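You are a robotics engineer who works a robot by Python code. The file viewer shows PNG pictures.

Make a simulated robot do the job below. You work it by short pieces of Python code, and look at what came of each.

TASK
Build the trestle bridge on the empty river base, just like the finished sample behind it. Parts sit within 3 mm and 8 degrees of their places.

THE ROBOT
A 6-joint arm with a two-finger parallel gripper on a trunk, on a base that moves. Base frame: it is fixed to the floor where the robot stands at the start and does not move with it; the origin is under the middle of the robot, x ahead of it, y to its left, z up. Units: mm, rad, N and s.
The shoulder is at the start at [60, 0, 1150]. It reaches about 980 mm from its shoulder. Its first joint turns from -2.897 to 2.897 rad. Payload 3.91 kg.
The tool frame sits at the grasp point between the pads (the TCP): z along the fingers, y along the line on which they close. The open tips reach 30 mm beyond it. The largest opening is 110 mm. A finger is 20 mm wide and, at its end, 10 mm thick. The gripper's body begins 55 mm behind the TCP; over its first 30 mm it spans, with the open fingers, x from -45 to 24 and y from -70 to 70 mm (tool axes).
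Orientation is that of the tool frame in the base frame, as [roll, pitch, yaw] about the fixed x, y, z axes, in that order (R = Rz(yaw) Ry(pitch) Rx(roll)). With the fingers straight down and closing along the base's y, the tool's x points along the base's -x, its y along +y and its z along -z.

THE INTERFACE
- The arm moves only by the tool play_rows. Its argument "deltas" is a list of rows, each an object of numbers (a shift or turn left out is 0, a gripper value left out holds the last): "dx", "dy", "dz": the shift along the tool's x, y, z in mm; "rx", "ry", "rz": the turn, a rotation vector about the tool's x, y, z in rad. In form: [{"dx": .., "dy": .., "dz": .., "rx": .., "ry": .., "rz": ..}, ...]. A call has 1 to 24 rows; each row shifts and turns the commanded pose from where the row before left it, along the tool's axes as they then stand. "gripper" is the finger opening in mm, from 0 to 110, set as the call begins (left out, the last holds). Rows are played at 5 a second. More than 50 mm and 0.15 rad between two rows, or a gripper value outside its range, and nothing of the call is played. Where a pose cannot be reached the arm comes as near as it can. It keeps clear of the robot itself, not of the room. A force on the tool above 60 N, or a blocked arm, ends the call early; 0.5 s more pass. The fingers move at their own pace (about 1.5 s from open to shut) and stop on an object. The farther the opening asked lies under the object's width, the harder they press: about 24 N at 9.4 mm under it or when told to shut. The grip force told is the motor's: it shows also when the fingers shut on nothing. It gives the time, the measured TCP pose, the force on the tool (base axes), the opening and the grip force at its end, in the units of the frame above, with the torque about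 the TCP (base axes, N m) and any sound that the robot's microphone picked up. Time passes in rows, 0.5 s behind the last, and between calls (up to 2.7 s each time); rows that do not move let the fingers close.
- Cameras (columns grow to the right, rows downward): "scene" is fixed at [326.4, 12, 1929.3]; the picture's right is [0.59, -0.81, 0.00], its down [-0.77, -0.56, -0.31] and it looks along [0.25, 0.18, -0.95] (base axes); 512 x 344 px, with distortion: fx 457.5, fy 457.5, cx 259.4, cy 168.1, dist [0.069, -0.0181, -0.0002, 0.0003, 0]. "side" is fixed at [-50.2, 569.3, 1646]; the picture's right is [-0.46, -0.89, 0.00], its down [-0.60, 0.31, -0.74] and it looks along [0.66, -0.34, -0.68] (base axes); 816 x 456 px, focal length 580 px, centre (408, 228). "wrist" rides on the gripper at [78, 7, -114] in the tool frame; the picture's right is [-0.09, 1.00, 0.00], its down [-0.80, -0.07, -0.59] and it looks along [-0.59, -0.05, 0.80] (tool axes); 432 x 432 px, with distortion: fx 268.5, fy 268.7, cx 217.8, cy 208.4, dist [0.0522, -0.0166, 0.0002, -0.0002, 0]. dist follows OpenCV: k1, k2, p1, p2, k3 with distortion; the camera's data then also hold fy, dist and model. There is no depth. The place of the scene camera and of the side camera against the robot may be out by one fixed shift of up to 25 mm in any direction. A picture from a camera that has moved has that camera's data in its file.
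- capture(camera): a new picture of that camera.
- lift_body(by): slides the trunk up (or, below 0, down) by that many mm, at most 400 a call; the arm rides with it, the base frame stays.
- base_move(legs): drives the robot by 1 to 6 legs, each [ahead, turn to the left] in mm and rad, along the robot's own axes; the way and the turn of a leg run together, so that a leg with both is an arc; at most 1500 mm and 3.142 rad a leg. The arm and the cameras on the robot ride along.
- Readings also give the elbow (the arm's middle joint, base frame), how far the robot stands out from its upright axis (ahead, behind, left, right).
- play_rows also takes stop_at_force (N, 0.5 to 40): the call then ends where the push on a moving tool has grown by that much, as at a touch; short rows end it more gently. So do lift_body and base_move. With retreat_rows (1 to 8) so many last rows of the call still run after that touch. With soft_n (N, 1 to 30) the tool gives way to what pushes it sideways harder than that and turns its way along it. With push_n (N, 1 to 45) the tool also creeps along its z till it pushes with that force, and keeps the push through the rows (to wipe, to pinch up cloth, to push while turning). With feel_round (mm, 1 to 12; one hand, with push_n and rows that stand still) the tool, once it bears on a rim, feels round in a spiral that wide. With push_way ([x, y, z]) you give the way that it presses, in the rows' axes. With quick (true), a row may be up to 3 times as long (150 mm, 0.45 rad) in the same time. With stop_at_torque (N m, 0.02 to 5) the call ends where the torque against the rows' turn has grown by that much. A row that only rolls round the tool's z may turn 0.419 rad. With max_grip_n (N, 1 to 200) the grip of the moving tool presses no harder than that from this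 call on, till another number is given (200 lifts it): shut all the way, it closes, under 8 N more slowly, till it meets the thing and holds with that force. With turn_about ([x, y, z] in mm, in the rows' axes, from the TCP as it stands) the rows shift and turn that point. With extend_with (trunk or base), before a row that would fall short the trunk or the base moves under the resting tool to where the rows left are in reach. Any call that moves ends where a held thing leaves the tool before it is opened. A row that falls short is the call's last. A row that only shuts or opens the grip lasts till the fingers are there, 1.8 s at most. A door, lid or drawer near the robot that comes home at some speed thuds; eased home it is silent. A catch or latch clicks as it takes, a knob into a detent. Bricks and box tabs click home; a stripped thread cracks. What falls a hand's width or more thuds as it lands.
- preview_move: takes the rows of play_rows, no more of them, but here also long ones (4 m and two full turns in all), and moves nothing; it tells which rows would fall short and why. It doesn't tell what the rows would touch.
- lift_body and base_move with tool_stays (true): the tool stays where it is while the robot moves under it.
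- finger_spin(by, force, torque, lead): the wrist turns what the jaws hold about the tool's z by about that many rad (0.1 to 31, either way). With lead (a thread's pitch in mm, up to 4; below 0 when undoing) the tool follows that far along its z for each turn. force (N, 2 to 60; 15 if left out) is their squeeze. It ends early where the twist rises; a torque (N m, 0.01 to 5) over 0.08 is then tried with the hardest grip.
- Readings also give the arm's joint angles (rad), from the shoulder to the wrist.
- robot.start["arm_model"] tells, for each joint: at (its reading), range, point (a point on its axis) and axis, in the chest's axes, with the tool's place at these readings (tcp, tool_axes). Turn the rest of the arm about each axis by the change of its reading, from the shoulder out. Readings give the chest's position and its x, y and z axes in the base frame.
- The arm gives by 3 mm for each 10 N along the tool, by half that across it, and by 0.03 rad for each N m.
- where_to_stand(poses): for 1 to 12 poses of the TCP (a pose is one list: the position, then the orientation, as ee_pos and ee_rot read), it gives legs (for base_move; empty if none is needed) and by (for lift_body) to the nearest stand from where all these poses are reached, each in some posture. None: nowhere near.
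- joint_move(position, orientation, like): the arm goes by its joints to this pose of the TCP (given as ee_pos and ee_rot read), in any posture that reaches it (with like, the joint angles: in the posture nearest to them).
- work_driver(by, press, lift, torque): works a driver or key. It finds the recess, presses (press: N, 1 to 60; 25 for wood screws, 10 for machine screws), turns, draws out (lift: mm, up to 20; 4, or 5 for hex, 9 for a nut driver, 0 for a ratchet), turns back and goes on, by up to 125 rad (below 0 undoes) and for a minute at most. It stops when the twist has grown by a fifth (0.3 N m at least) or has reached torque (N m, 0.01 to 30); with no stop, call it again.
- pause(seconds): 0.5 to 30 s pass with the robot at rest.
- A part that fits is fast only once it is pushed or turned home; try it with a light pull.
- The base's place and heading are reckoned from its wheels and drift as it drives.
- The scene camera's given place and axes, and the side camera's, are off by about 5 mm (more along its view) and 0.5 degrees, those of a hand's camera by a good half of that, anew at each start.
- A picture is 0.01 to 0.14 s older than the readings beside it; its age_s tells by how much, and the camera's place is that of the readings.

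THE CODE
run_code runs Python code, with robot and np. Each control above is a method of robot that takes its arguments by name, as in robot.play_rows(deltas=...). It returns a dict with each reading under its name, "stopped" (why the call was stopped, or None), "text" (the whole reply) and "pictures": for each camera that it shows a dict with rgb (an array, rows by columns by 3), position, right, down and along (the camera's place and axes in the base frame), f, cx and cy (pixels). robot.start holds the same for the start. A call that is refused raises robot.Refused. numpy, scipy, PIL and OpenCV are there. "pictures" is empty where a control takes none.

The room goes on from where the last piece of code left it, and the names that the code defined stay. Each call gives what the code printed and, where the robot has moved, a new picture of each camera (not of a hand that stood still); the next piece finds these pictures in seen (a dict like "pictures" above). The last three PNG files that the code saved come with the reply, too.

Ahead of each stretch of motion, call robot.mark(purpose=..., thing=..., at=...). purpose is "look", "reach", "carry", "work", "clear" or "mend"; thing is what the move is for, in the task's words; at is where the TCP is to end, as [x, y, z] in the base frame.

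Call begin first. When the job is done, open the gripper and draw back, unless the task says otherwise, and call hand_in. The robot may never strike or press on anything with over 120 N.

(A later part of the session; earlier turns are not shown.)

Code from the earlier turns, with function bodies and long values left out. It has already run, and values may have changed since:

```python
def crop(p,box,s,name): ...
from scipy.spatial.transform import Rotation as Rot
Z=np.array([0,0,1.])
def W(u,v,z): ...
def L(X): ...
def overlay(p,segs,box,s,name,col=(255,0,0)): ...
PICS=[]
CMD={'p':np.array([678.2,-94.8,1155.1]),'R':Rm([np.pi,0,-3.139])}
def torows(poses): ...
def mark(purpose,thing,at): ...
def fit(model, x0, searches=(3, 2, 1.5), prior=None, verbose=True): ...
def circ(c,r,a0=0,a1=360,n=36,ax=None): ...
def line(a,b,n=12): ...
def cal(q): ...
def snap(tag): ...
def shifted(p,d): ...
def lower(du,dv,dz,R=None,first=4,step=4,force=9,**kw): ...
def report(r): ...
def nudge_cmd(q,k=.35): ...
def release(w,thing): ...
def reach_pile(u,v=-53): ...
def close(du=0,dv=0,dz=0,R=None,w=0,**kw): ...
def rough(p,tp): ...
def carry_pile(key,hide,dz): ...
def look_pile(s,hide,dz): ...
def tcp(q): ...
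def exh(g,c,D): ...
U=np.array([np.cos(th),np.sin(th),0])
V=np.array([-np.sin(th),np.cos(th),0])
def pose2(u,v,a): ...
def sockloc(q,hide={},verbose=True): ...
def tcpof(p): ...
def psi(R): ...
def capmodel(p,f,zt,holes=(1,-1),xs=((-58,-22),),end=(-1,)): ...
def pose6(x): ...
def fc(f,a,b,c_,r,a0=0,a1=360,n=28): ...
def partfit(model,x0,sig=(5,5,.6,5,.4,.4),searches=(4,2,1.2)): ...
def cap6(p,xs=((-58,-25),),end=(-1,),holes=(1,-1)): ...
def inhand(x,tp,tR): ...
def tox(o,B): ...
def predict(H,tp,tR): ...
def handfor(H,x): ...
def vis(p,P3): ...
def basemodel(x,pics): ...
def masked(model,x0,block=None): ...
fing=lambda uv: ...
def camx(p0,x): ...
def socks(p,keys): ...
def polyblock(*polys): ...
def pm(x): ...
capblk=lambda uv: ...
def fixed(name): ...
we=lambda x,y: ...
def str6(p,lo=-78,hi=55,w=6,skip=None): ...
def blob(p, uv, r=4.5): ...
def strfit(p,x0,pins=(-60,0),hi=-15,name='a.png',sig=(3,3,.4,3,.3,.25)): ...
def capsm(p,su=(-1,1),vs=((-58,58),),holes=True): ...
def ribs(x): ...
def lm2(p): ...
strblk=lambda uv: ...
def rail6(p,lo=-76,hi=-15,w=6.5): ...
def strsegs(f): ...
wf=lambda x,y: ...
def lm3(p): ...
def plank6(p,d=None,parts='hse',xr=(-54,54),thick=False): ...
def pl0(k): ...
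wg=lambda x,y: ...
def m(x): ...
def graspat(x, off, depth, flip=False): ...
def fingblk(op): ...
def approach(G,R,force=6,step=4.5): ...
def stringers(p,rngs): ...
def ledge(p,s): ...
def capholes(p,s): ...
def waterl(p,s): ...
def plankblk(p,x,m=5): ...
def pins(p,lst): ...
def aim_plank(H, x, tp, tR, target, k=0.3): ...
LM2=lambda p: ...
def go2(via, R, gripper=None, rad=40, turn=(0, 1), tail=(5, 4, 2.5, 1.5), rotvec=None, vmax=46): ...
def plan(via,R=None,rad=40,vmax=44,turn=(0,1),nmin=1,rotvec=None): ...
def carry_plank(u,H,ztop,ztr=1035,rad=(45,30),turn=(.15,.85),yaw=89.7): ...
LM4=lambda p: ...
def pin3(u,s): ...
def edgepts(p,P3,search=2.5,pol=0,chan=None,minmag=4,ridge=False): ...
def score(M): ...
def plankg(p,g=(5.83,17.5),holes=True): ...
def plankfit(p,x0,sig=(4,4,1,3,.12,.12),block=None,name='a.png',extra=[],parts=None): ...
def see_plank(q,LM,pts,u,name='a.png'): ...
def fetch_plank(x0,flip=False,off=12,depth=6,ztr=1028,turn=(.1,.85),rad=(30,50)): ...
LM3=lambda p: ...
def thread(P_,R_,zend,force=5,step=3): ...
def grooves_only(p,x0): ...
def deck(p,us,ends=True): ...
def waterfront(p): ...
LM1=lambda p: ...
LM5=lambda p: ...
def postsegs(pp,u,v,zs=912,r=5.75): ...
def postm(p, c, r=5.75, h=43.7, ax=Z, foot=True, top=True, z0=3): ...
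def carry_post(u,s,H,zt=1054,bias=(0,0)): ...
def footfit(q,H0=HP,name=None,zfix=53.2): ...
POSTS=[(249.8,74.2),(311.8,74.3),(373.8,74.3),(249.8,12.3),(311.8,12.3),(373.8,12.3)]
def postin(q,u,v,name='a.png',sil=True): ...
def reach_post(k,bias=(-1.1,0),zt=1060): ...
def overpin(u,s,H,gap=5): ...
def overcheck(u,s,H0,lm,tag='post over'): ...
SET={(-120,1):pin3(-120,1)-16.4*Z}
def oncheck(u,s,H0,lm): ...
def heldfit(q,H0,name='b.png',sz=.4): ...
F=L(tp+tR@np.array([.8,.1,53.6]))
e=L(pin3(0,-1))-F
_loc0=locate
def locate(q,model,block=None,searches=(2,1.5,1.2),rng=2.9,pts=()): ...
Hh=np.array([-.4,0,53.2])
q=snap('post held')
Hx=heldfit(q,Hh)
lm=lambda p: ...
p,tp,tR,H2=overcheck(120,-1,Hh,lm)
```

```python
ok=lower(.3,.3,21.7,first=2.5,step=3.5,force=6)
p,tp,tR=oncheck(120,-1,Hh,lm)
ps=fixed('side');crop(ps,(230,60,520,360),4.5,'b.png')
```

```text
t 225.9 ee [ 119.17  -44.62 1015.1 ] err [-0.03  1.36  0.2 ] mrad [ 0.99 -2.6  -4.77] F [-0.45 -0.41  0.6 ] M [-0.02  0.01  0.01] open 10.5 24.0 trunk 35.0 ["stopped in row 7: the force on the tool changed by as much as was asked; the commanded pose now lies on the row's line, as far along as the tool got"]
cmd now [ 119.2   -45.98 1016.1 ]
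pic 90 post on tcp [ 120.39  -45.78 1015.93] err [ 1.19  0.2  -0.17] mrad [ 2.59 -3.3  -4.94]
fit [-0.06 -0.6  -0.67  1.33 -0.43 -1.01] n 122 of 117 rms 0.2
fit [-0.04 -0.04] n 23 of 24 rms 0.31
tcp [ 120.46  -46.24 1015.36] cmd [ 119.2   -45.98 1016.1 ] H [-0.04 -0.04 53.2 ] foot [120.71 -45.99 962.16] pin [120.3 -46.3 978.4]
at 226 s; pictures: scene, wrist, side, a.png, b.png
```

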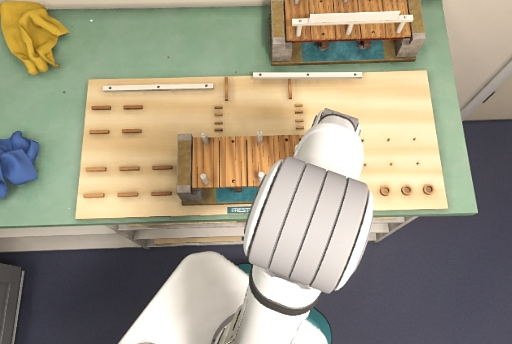

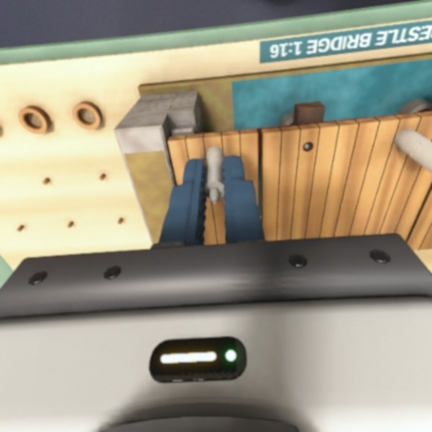

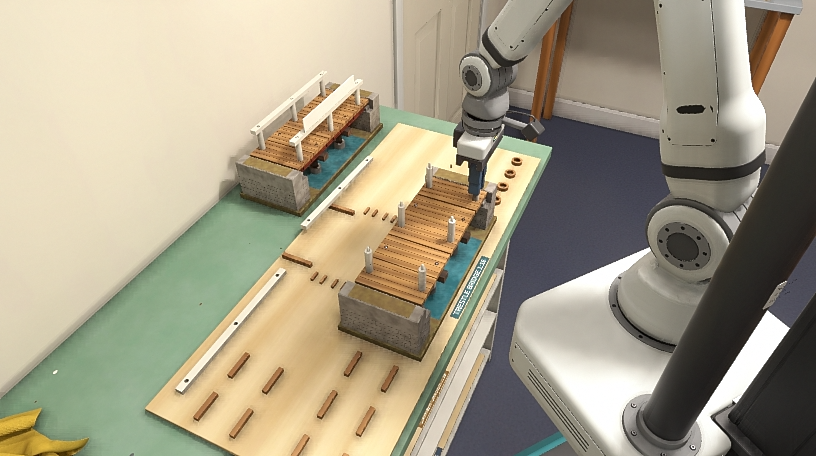

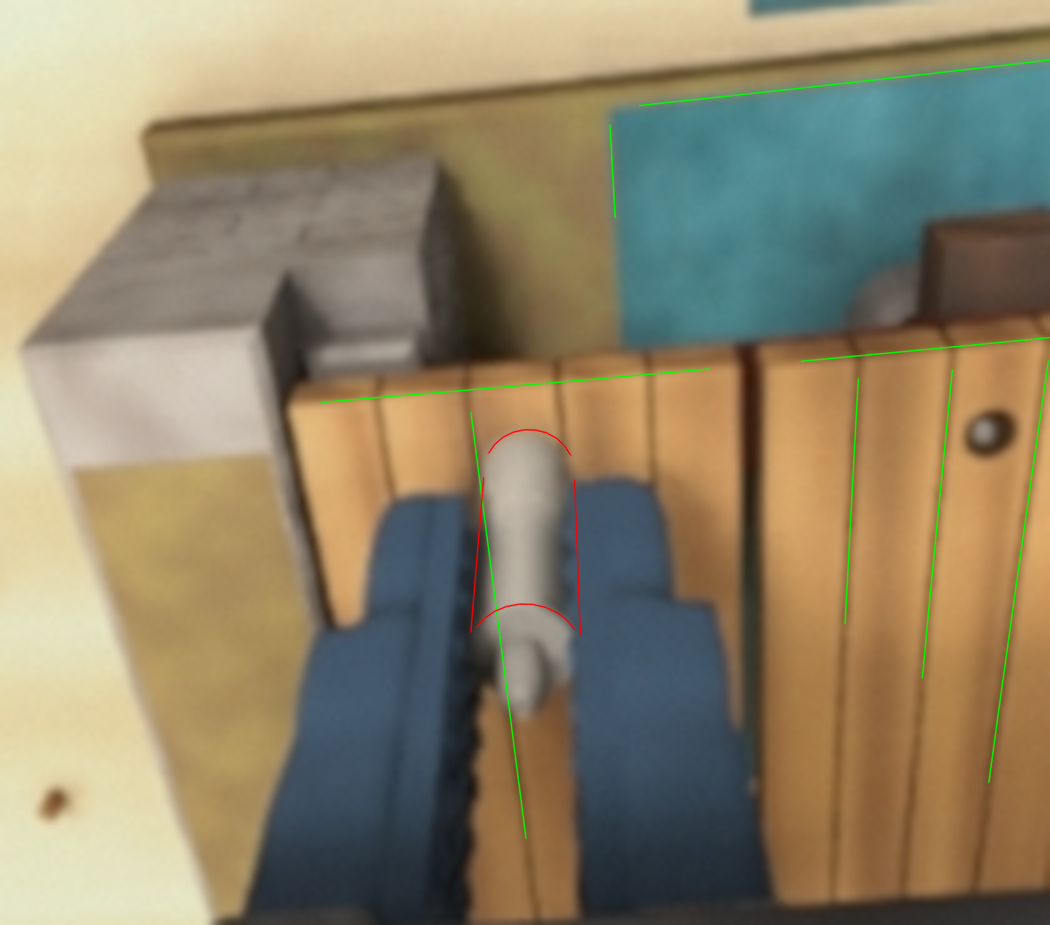

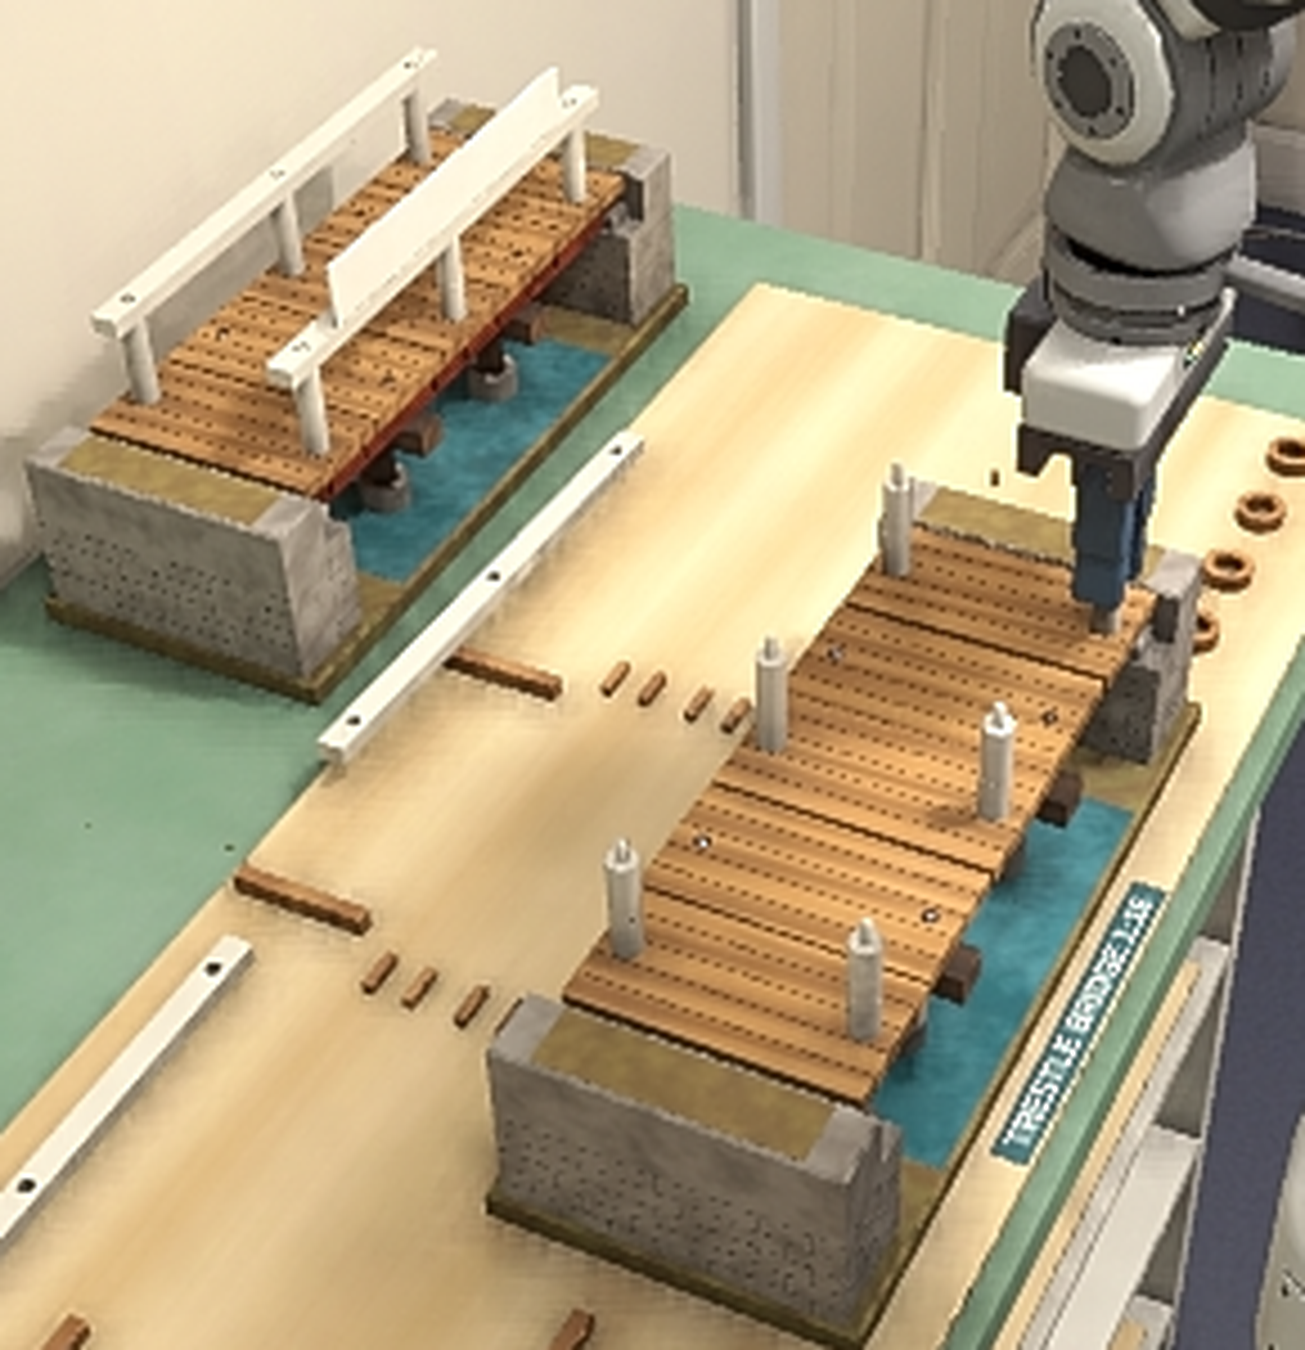

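```python
SET[120,-1]=pin3(120,-1)-16.4*Z
CMD['p']=CMD['p']+Z*(1015.4-L(CMD['p'])[2])
def boxsegs(f,x0,x1,y0,y1,z0,z1):
    S=[]
    for z in(z0,z1):S.append(np.array([f(x0,y0,z),f(x1,y0,z),f(x1,y1,z),f(x0,y1,z),f(x0,y0,z)]))
    for x in(x0,x1):
        for y in(y0,y1):S.append(np.array([f(x,y,z0),f(x,y,z1)]))
    return S
ft=lambda x,y,z:tp+tR@np.array([x,y,z])
overlay(ps,boxsegs(ft,-45,24,-55,55,-55,-85)+boxsegs(ft,-45,24,-55,55,-85,-120)+[(circ(ft(0,0,z),45),(0,255,0)) for z in(-140,-190)]+[([c+44*Z],(0,0,255)) for c in SET.values()],(420,40,560,220),7,'a.png')
pc=fixed('scene')
# sample: same design, shifted
def samp(du,dv,dz):
    f=lambda u,v,z:W(u+du,v+dv,z+dz)
    return boxsegs(f,-136,136,-52.8,-39.5,1006,1014.3)+boxsegs(f,-136,136,39.5,52.8,1006,1014.3)+boxsegs(f,-149,149,-58,58,954,962)+[np.array([f(u,-46,962),f(u,-46,1006)]) for u in(-120,0,120)]
overlay(ps,samp(221,366,-4),(230,60,400,230),7,'b.png')
overlay(pc,samp(221,366,-4),(250,0,440,90),7,'c.png')
```

```text
at 226 s; pictures: a.png, b.png, c.png
```

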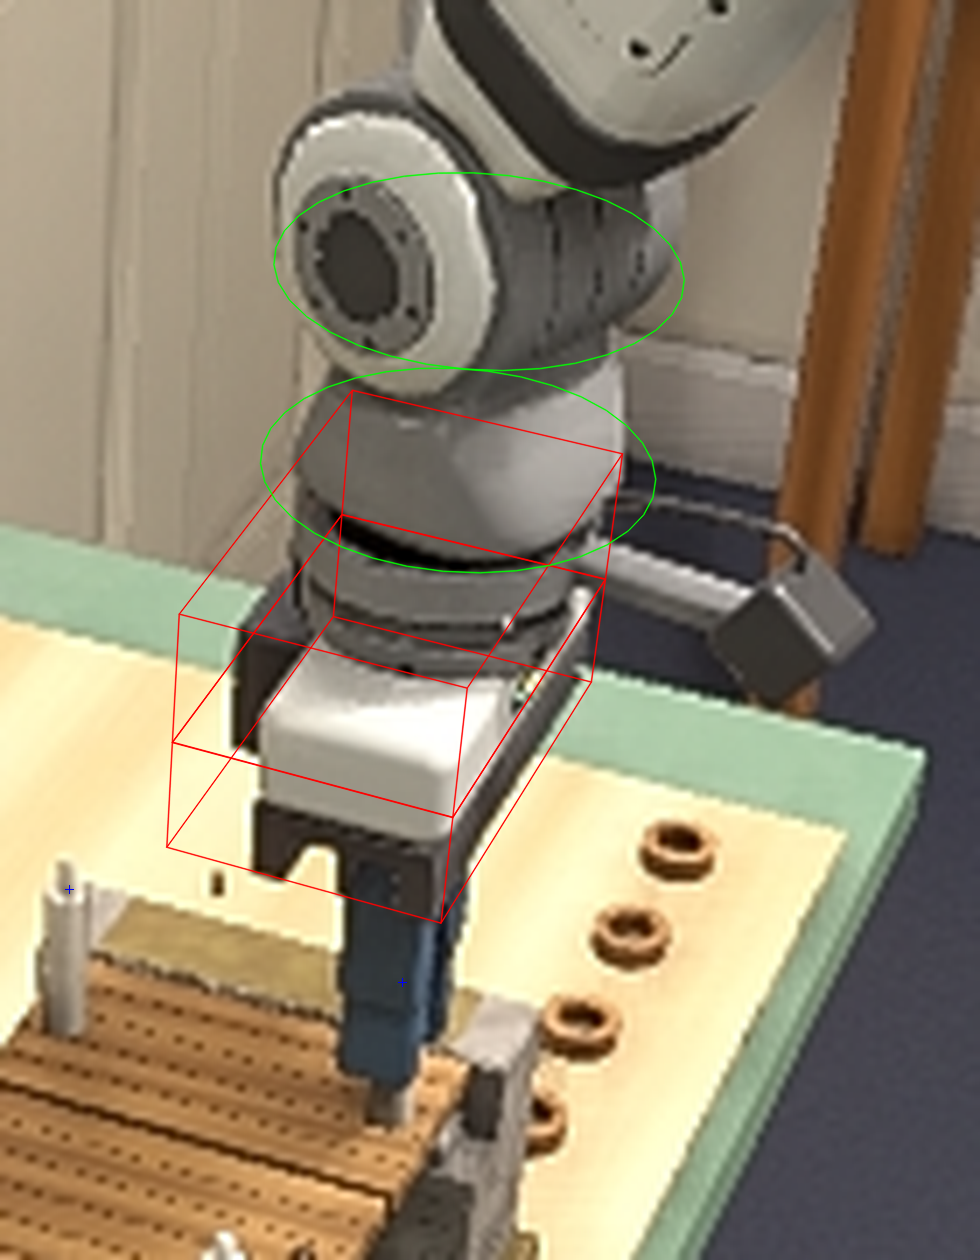

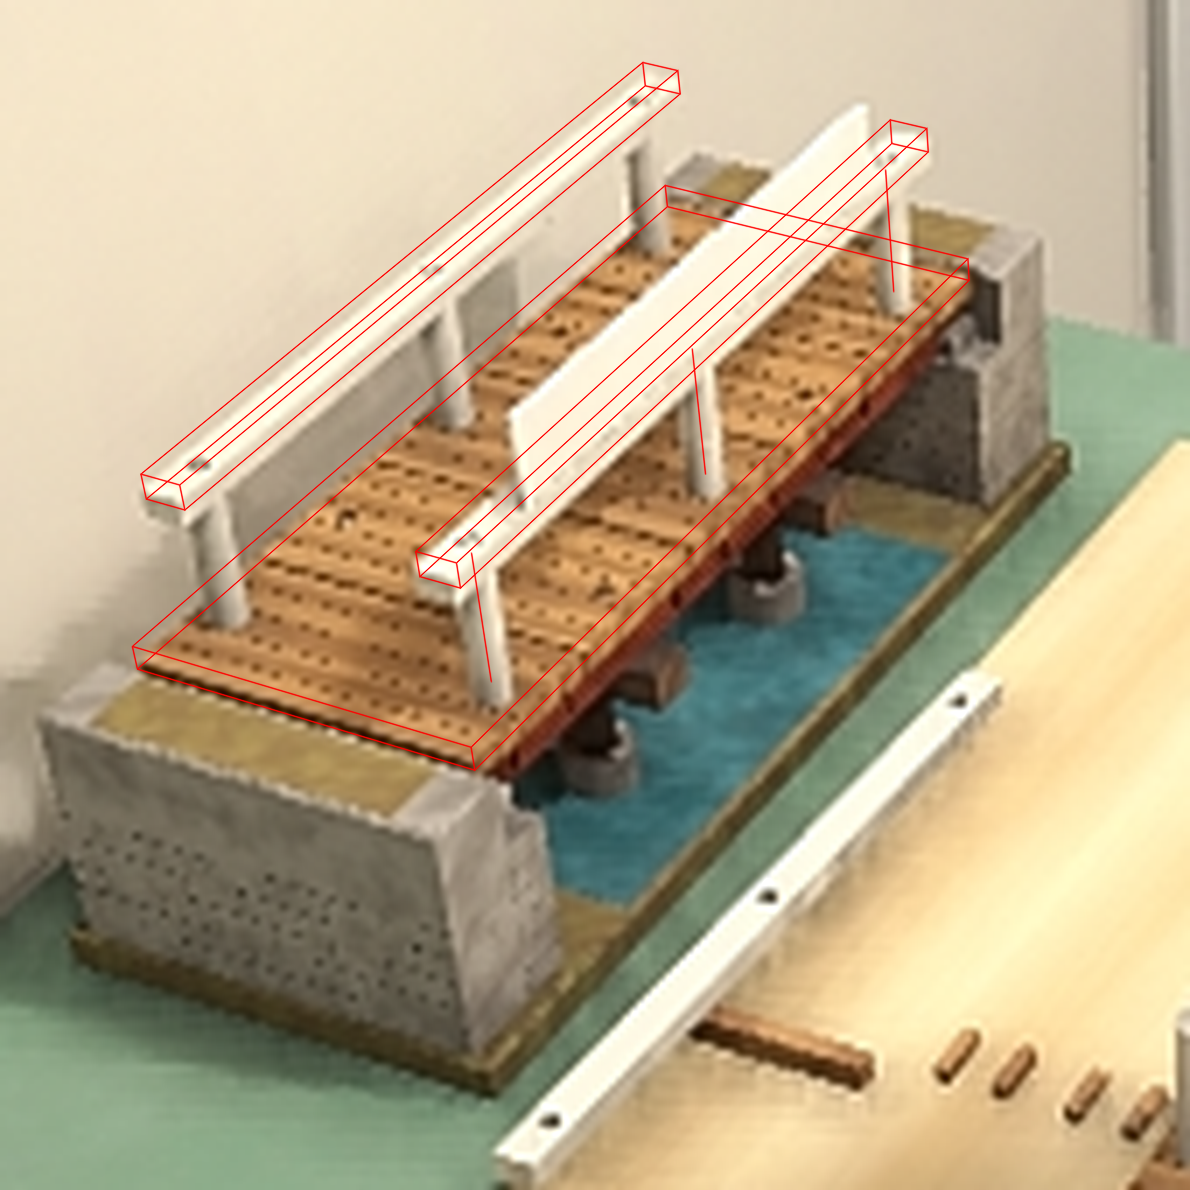

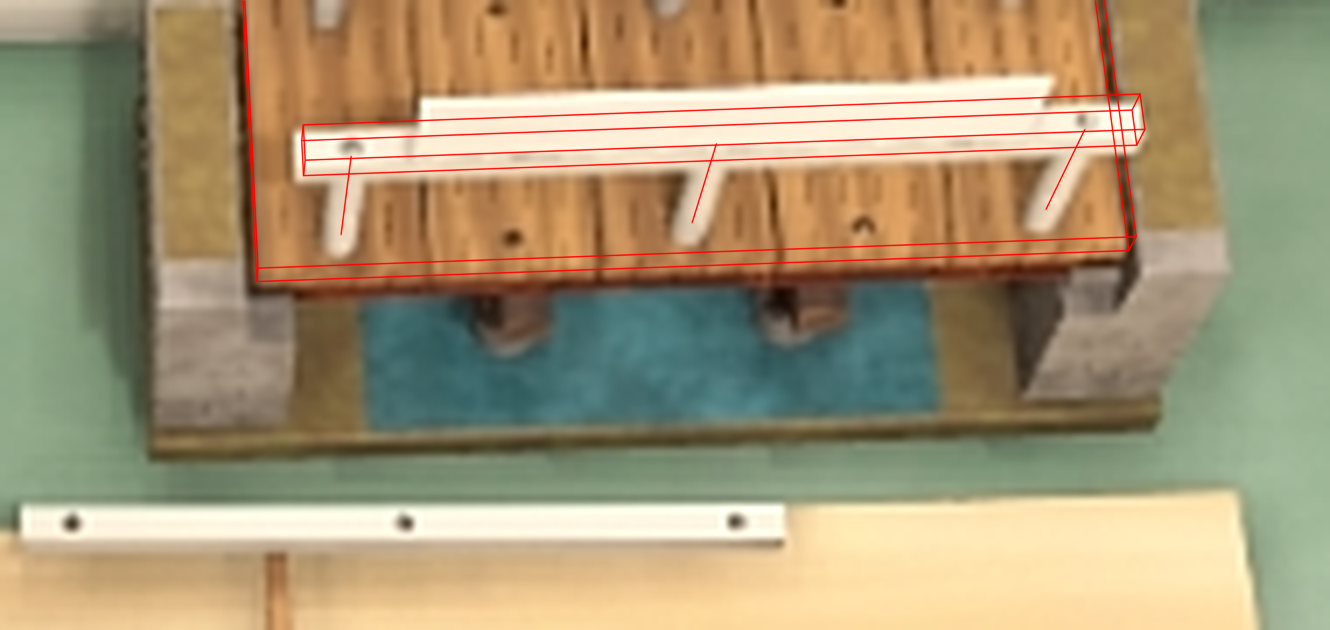

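```python
print([ (PICS[i]['opening']) for i in (35,36,37)])
th=np.radians(3.37);ph=np.radians(2.2)
a_=np.cos(th)*U-np.sin(th)*Z;n_=np.sin(th)*U+np.cos(th)*Z;n2=np.cos(ph)*n_-np.sin(ph)*V
RF=np.c_[-a_,np.cross(-n2,-a_),-n2]
GF=W(125.8,249.5,885.4)-4.15*n_+27.55*n2-1.0*U
a=L(CMD['p'])
viaF=[W(a[0],a[1],1080),W(130,140,1072),W(132,238,1020),GF+45*n2,GF]
t=np.cumsum((7,5,3,1.5));st=GF+n2*t[-1]
poses=plan(viaF[:-1]+[st],RF,30,46,(.14,.78),1,None)+[(st-n2*k,RF) for k in t]
print(len(poses));
for P_,R_ in poses:print(L(P_),round(psi(R_),1))
print(robot.preview_move(deltas=torows(poses))['text'])
```

```text
[19.3, 12.5, 19.6]
24
[ 119.2   -45.98 1022.62] 270.0
[ 119.2   -45.98 1037.05] 270.0
[ 119.24  -45.22 1058.65] 270.0
[ 120.13  -30.02 1077.1 ] 267.8
[ 121.58   -4.99 1078.24] 259.7
[ 123.04   20.21 1077.15] 251.6
[ 124.51   45.4  1076.07] 243.6
[ 125.97   70.59 1074.99] 235.5
[ 127.43   95.78 1073.9 ] 227.4
[ 128.86  120.94 1072.37] 219.4
[ 129.94  145.53 1066.88] 211.3
[ 130.58  168.64 1056.8 ] 203.2
[ 131.04  190.95 1044.97] 195.2
[ 131.49  213.23 1033.08] 187.1
[ 131.52  232.02 1016.53] 180.0
[130.72 241.41 993.33] 180.0
[129.5  244.61 968.3 ] 180.0
[128.37 246.59 946.78] 180.0
[127.56 247.49 932.4 ] 180.0
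[127.14 247.81 925.2 ] 180.0
[126.73 248.08 918.22] 180.0
[126.44 248.27 913.23] 180.0
[126.26 248.38 910.24] 180.0
[126.17 248.44 908.74] 180.0
every row is in reach
at 226 s; pictures: scene, wrist, side
```

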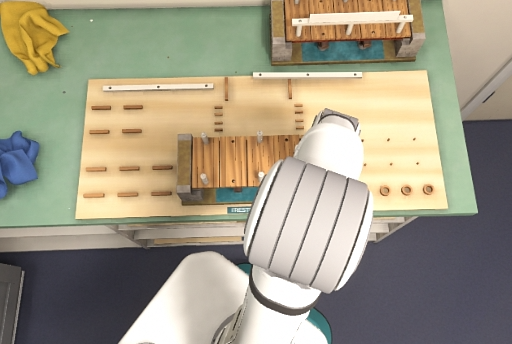

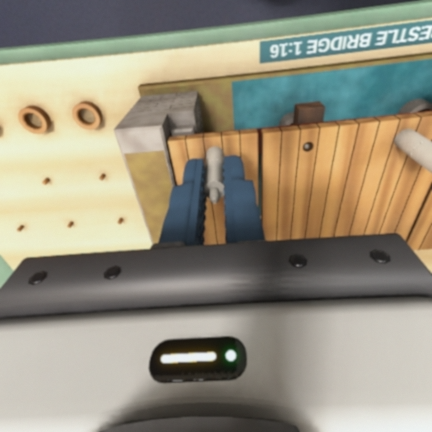

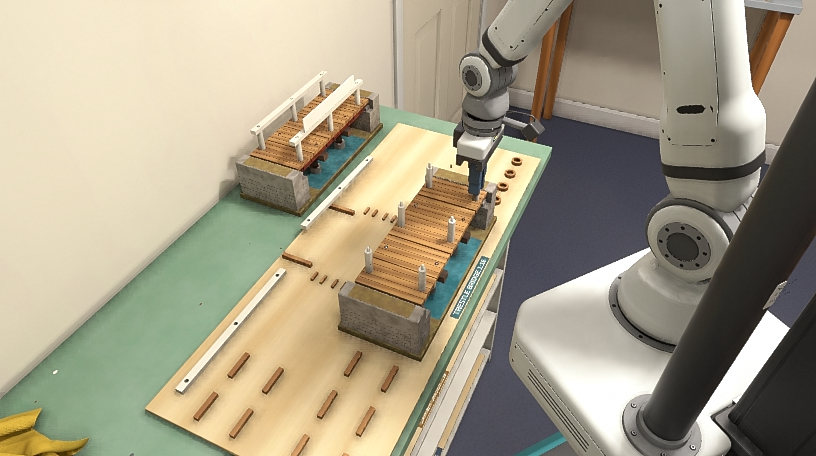

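```python
release(25,'post')
mark('reach','rail',GF)
ok=go2([W(a[0],a[1],1080),W(130,140,1072),W(132,238,1020),GF+55*n2,GF+19*n2],RF,rad=30,turn=(.14,.8),tail=(7,4,2))
q=snap('railF pre');p=cal(q)
xF=partfit(lambda f:rail6(p,-70,-20,6.65)(f),[125.8,249.5,885.4,0,0,3.37],sig=(5,5,2,5,.4,.5))
overlay(p,[m[1] for m in rail6(p,-70,40,6.65)(pose6(xF))],(0,0,432,245),3.5,'a.png')
ps=fixed('side');crop(ps,(270,40,470,230),6,'b.png')
```

```text
t 226.4 ee [ 119.23  -44.54 1014.9 ] err [ 0.03  1.44 -0.5 ] mrad [ 0.99 -2.6  -4.77] F [-0.35 -0.61  0.  ] M [ 0.01 -0.03 -0.05] open 24.5 0.0 trunk 35.0 ['mean force: [-0.27, -0.06, 0.65]']
t 231.3 ee [128.76 248.38 927.3 ] err [ 1.47  0.67 -0.39] mrad [-2.8  -0.81 -1.99] F [0.2 0.1 0. ] M [-0.01 -0.02  0.01] open 24.5 0.1 trunk 35.0 []
pic 91 railF pre tcp [128.01 247.02 929.23] err [ 0.72 -0.7   1.53] mrad [-3.3  -2.62 -2.05]
fit [126.16 248.97 885.61   0.02   0.01   2.51] n 106 of 100 rms 0.19
at 231 s; pictures: scene, wrist, side, a.png, b.png
```

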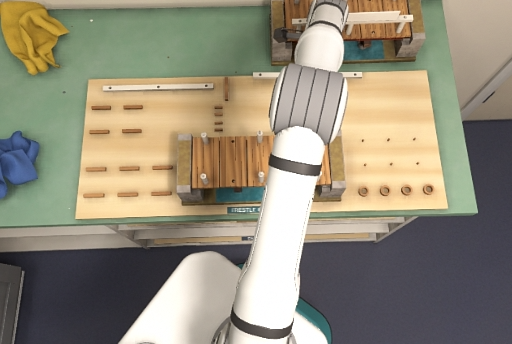

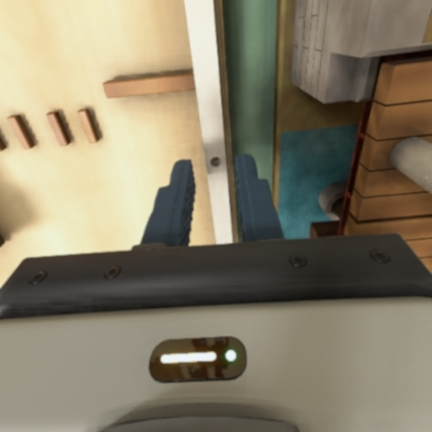

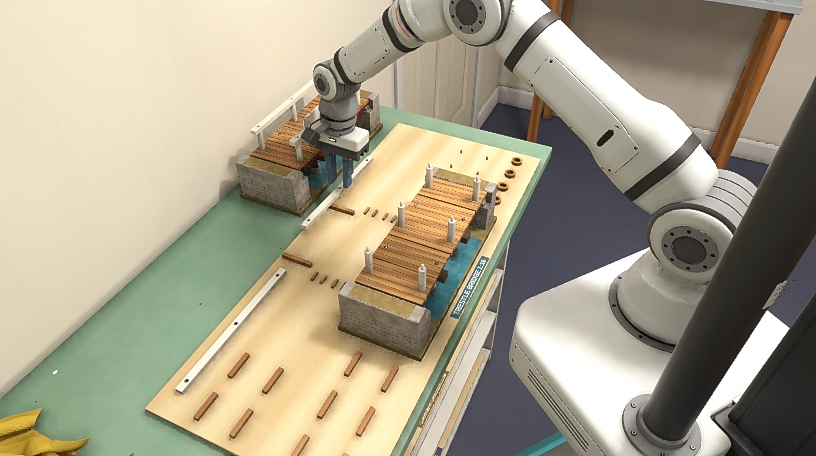

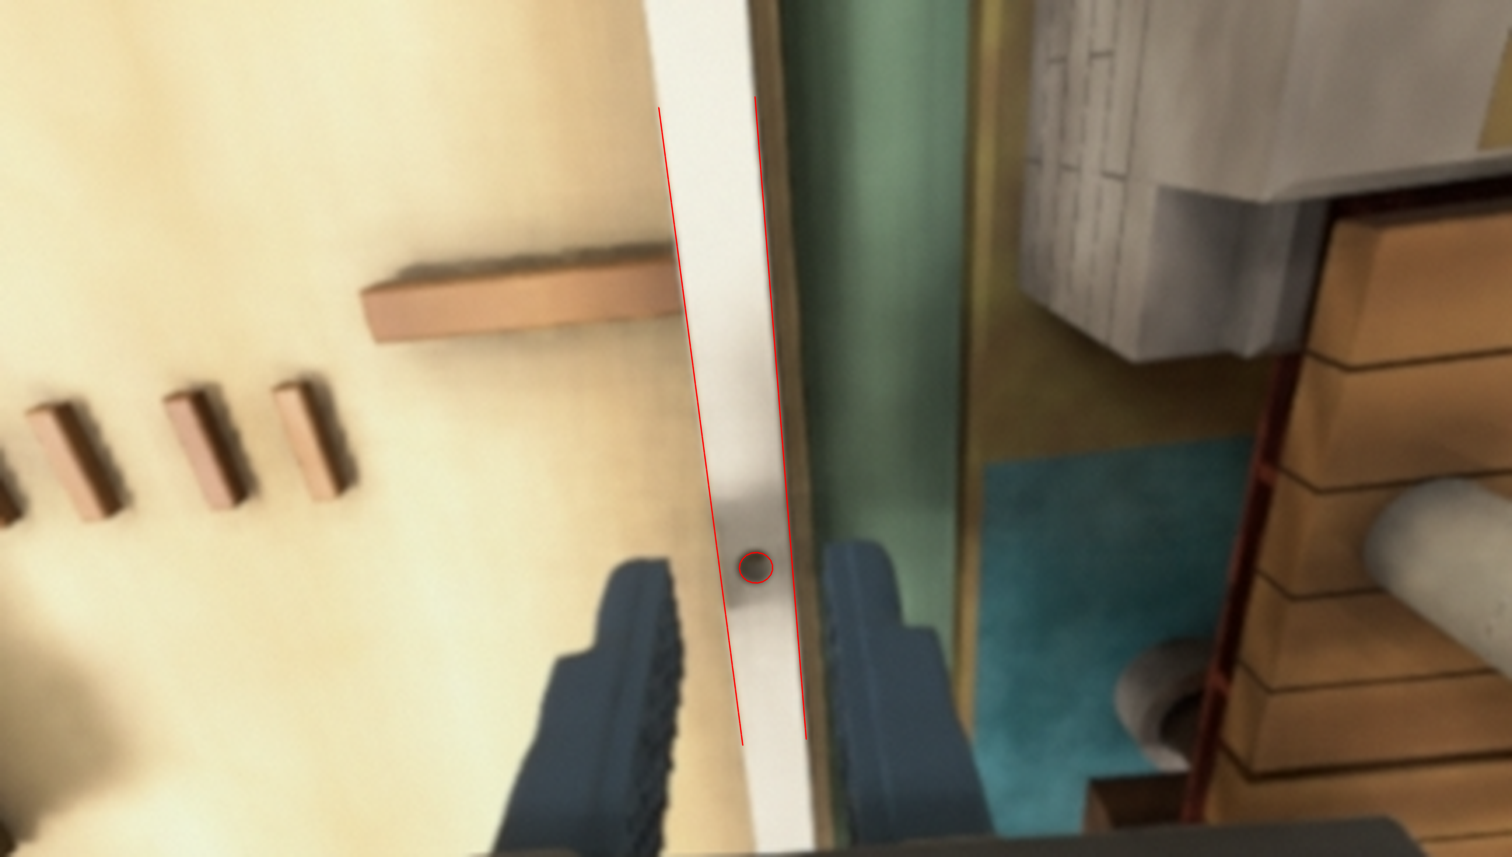

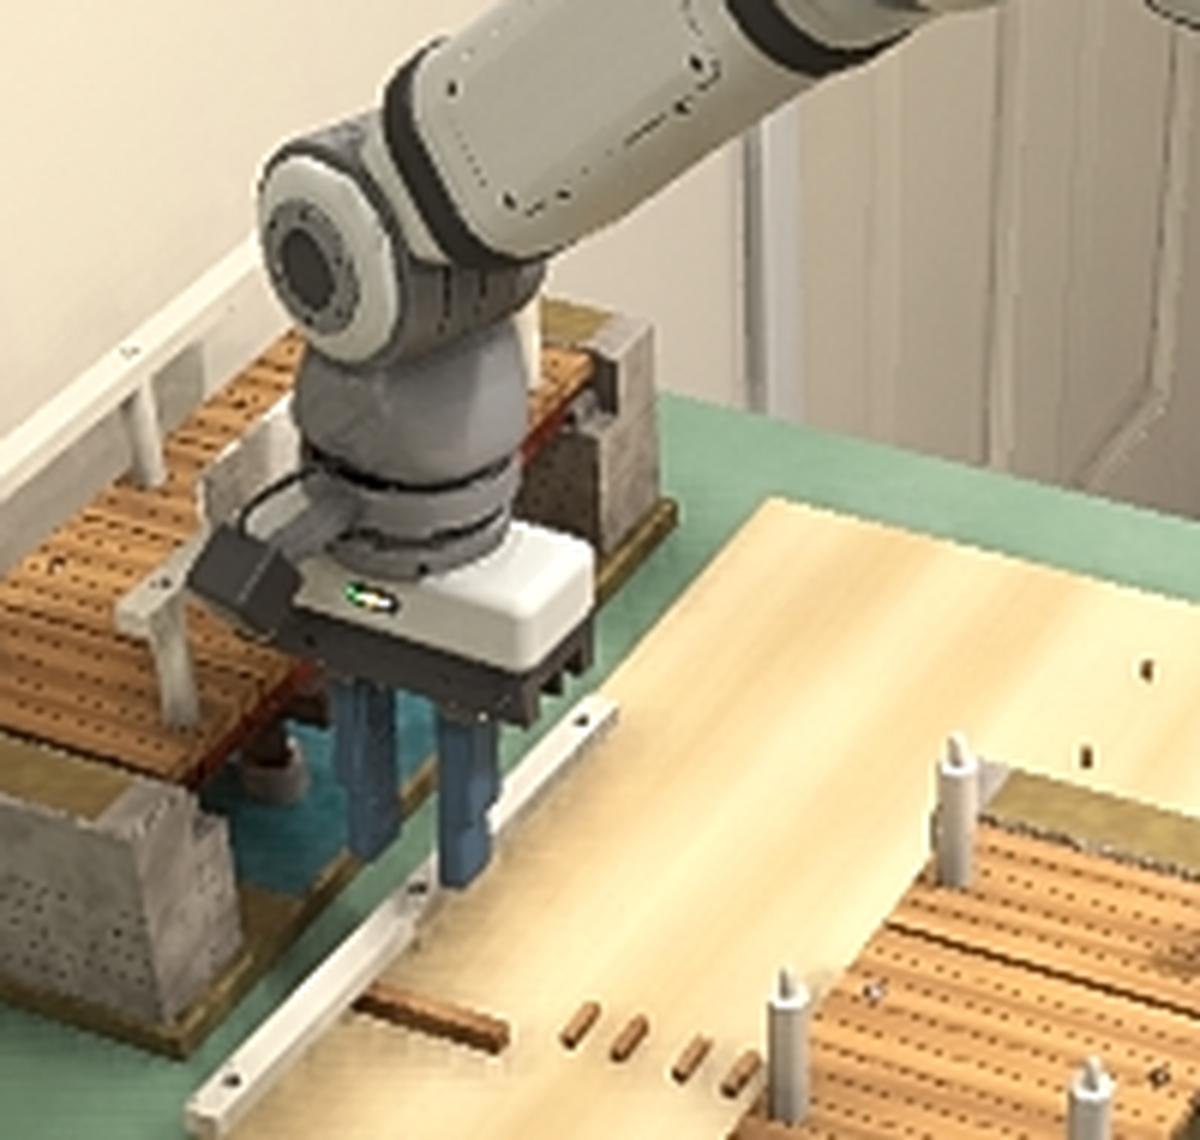

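```python
ok=approach(GF+.4*U+.3*V-.5*n2,RF,force=5)
q=snap('railF at');p=cal(q);tp,tR=tcpof(p)
xF2=partfit(lambda f:rail6(p,-70,-20,6.65)(f),[125.8,249.5,885.4,0,0,3.37],sig=(5,5,1,5,.4,.2))
H=inhand(xF2,tp,tR);print(H[0],np.degrees(Rot.from_matrix(H[1]@np.diag([-1,1,-1])).as_rotvec()))
overlay(p,[m[1] for m in rail6(p,-70,40,6.65)(pose6(xF2))],(0,0,432,245),3.5,'a.png')
```

```text
t 232.7 ee [128.73 248.66 909.1 ] err [ 2.18 -0.1   0.86] mrad [-2.8  -0.81 -1.99] F [-0.75 -0.3  -0.5 ] M [-0.03 -0.    0.01] open 24.5 0.0 trunk 35.0 []
pic 92 railF at tcp [128.29 247.71 910.93] err [ 1.74 -1.05  2.69] mrad [-2.43 -2.68 -3.23]
fit [127.39 248.62 885.34  -0.01   0.02   3.26] n 106 of 100 rms 0.23
[-0.53 -0.01 25.62] [ 2.05  0.05 -0.18]
at 233 s; pictures: scene, wrist, side, a.png
```

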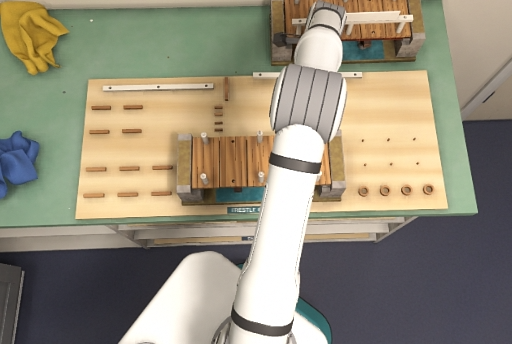

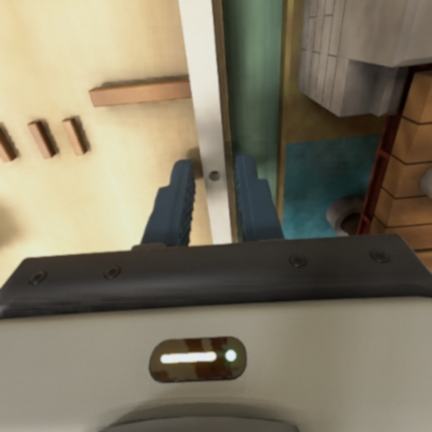

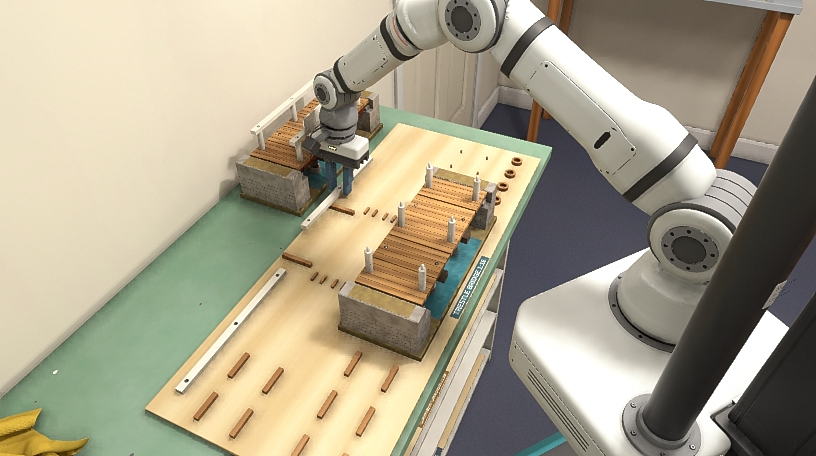

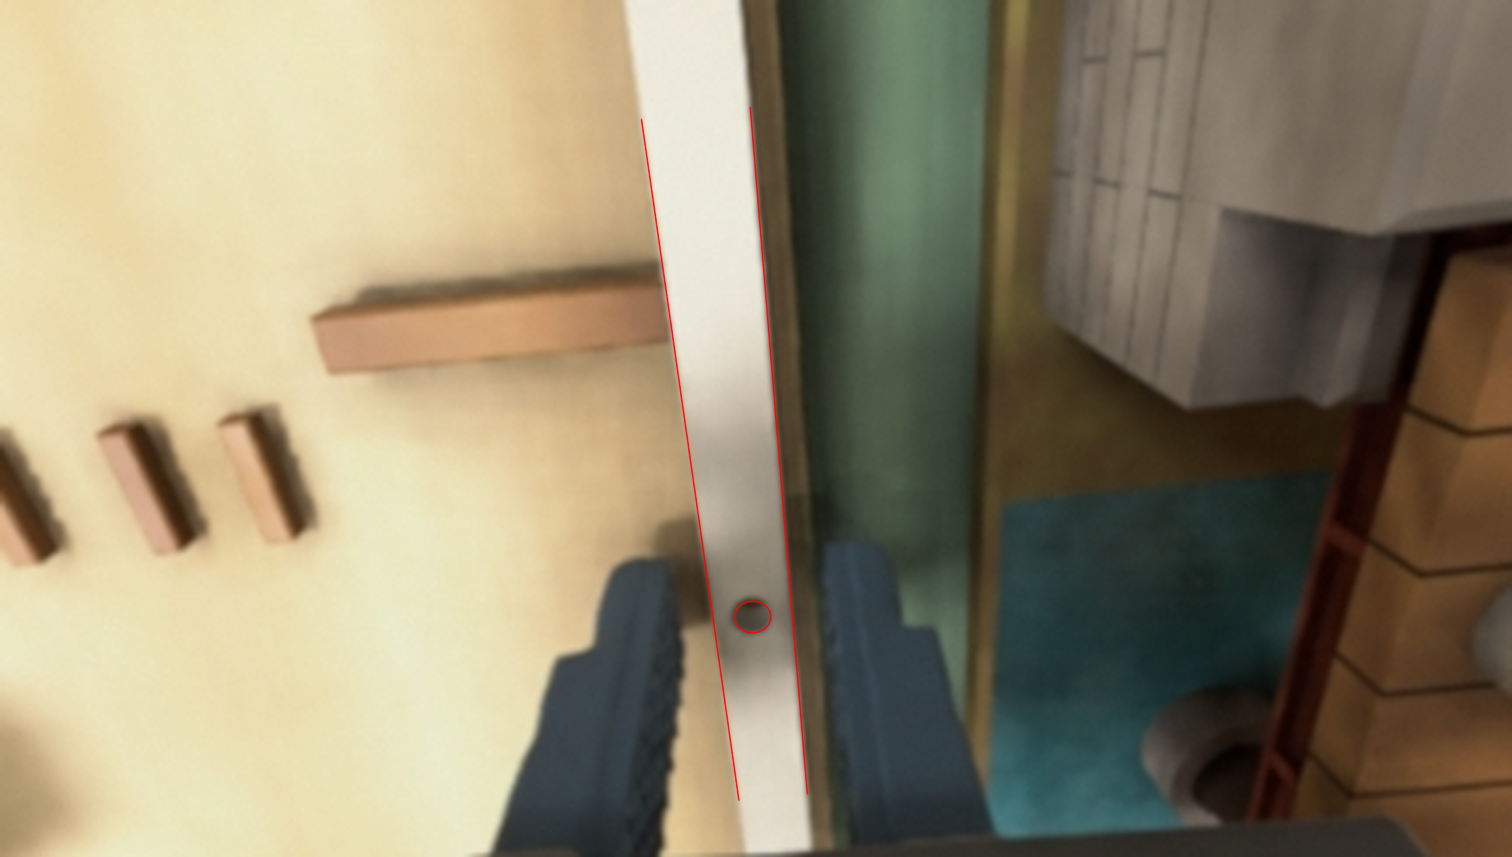

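```python
close(0,0,-1.0,w=0)
q=snap('railF held');p=cal(q);tp,tR=tcpof(p)
def railhand(q,H0=np.array([0,0,23.6]),name='a.png',sz=1.,pit=0.,spit=.3):
    # rail pose in the tool frame: hole place, yaw, pitch (deg)
    p=cal(q);tp,tR=tcpof(p)
    def F(x):
        B=tR@np.diag([-1,1,-1.])@Rot.from_euler('xyz',[0,x[4],x[3]],degrees=True).as_matrix();o=tp+tR@x[:3]
        f=lambda a,b,c_:o+B@np.array([a,b,c_]);f.B=B;f.o=o;return f
    x0=np.r_[H0,0.01,pit,6.6]
    def m(x):
        f=F(x);return [(p,line(f(-78,s*x[5],0),f(-16,s*x[5],0),50),dict(chan=[0,0,1],minmag=5)) for s in(1,-1)]+[(p,fc(f,0,0,0,3.05,n=20))]
    x=fit(m,x0,searches=(4,2,1.2),prior=lambda x:.3*(x-x0)/np.array([5,5,sz,5,spit,.15]))
    f=F(x)
    if name:overlay(p,[k[1] for k in m(x)],(120,0,310,245),4.5,name)
    return (x[:3],tR.T@f.B),x
HF,xh=railhand(q)
for i in (36,37):print(railhand(PICS[i],name=None)[1])
```

```text
t 233.4 ee [128.17 249.73 906.4 ] err [ 1.63  0.97 -0.84] mrad [-2.8  -0.81 -1.99] F [0.87 0.46 0.2 ] M [0.01 0.02 0.02] open 12.5 24.0 trunk 35.0 []
pic 93 railF held tcp [127.55 249.44 909.39] err [1.01 0.68 2.15] mrad [-5.08 -1.96 -1.42]
fit [ 0.8   0.07 22.79  0.2  -0.1   6.57] n 118 of 120 rms 0.2
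fit [-0.    0.06 22.04  0.01 -0.08  6.56] n 124 of 120 rms 0.25
[-0.    0.06 22.04  0.01 -0.08  6.56]
fit [ 1.65  0.87 19.15  0.04 -0.14  6.43] n 125 of 120 rms 0.17
[ 1.65  0.87 19.15  0.04 -0.14  6.43]
at 233 s; pictures: scene, wrist, side, a.png
```

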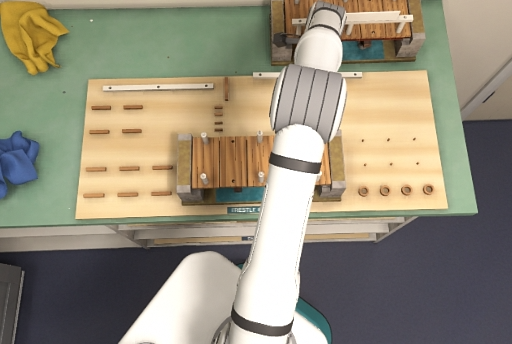

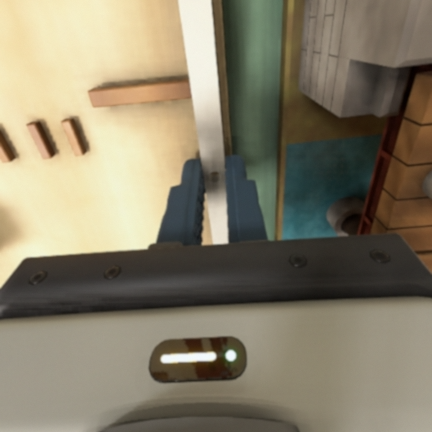

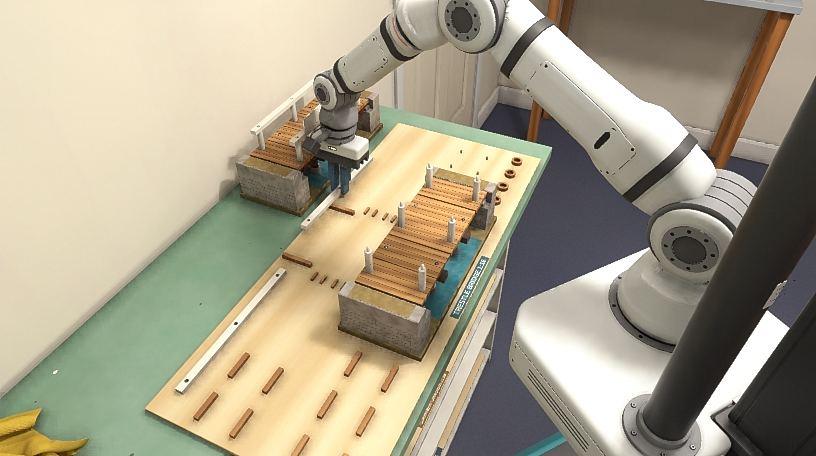

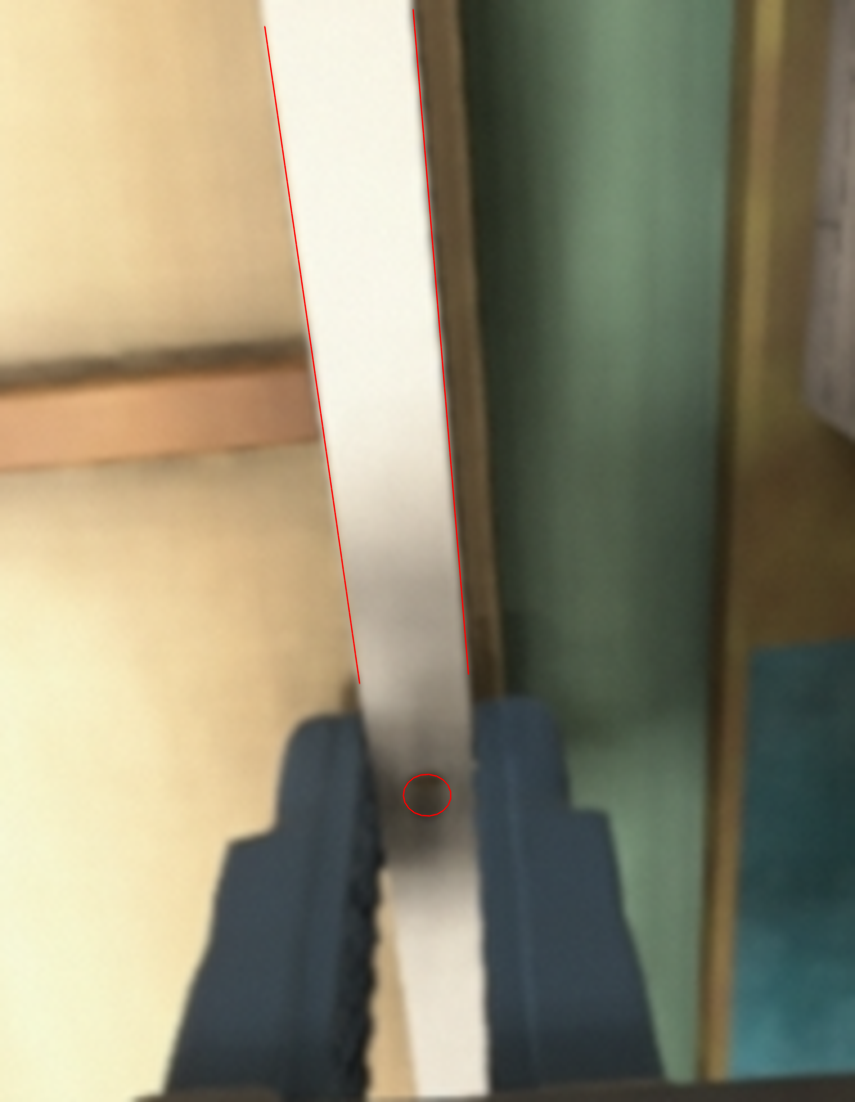

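```python
def Hrail(x,y,z,yaw,pit=0):return (np.array([x,y,z]),np.diag([-1,1,-1.])@Rot.from_euler('xyz',[0,pit,yaw],degrees=True).as_matrix())
HF=Hrail(.45,.07,23.4,.12)
T,RT=handfor(HF,[.7,46.1,1029,.08,0,0]);T=T-1.0*U+.3*V-.5*Z;b=L(T);print(b,psi(RT))
mark('carry','rail',T-15*Z)
ok=go2([CMD['p']+65*n2-6*V,W(b[0]+14,84,1070),W(b[0],b[1],1068),T],RT,rad=30,turn=(.15,.7),tail=(4,2.5,1.5),vmax=36)
q=snap('railF over')
def blkrail(uv):return (abs(uv[:,0]-(196+uv[:,1]*.1))<26)|fingblk(13)(uv)
lm=lambda p:deck(p,[-60,0,60])
p,tp,tR=locate(q,lm,blkrail);print(L(tp),L(CMD['p']),psi(tR))
H,xh=railhand(q,np.array([.45,0,23.4]),name='b.png')
print('rail',predict(H,tp,tR))
overlay(p,p['segs']+sum([[m[1] for m in postm(p,c,6,44)] for k,c in SET.items() if k[0]==0],[]),(0,0,432,245),3.5,'a.png')
ps=fixed('side');crop(ps,(330,110,510,310),6,'c.png')
```

```text
[   0.15   46.33 1051.9 ] 179.96
t 236.9 ee [   0.9    48.13 1051.3 ] err [ 0.75  1.8  -0.6 ] mrad [-1.6  -2.   -1.46] F [ 0.55 -0.43 -0.2 ] M [ 0.02 -0.01 -0.02] open 12.4 24.0 trunk 35.0 []
pic 94 railF over tcp [   1.39   46.66 1052.62] err [1.24 0.33 0.72] mrad [-1.57 -3.99 -3.03]
fit [ 0.22  0.64  0.26  0.61  6.33 -3.68] n 165 of 166 rms 0.21
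[   0.87   47.07 1052.38] [   0.15   46.33 1051.9 ] 179.57569261877464
fit [-0.03 -0.05 23.32  0.14 -0.    6.54] n 121 of 120 rms 0.16
rail [   0.85   47.   1029.06   -0.28   -0.06    0.13]
at 237 s; pictures: scene, wrist, side, b.png, a.png, c.png
```

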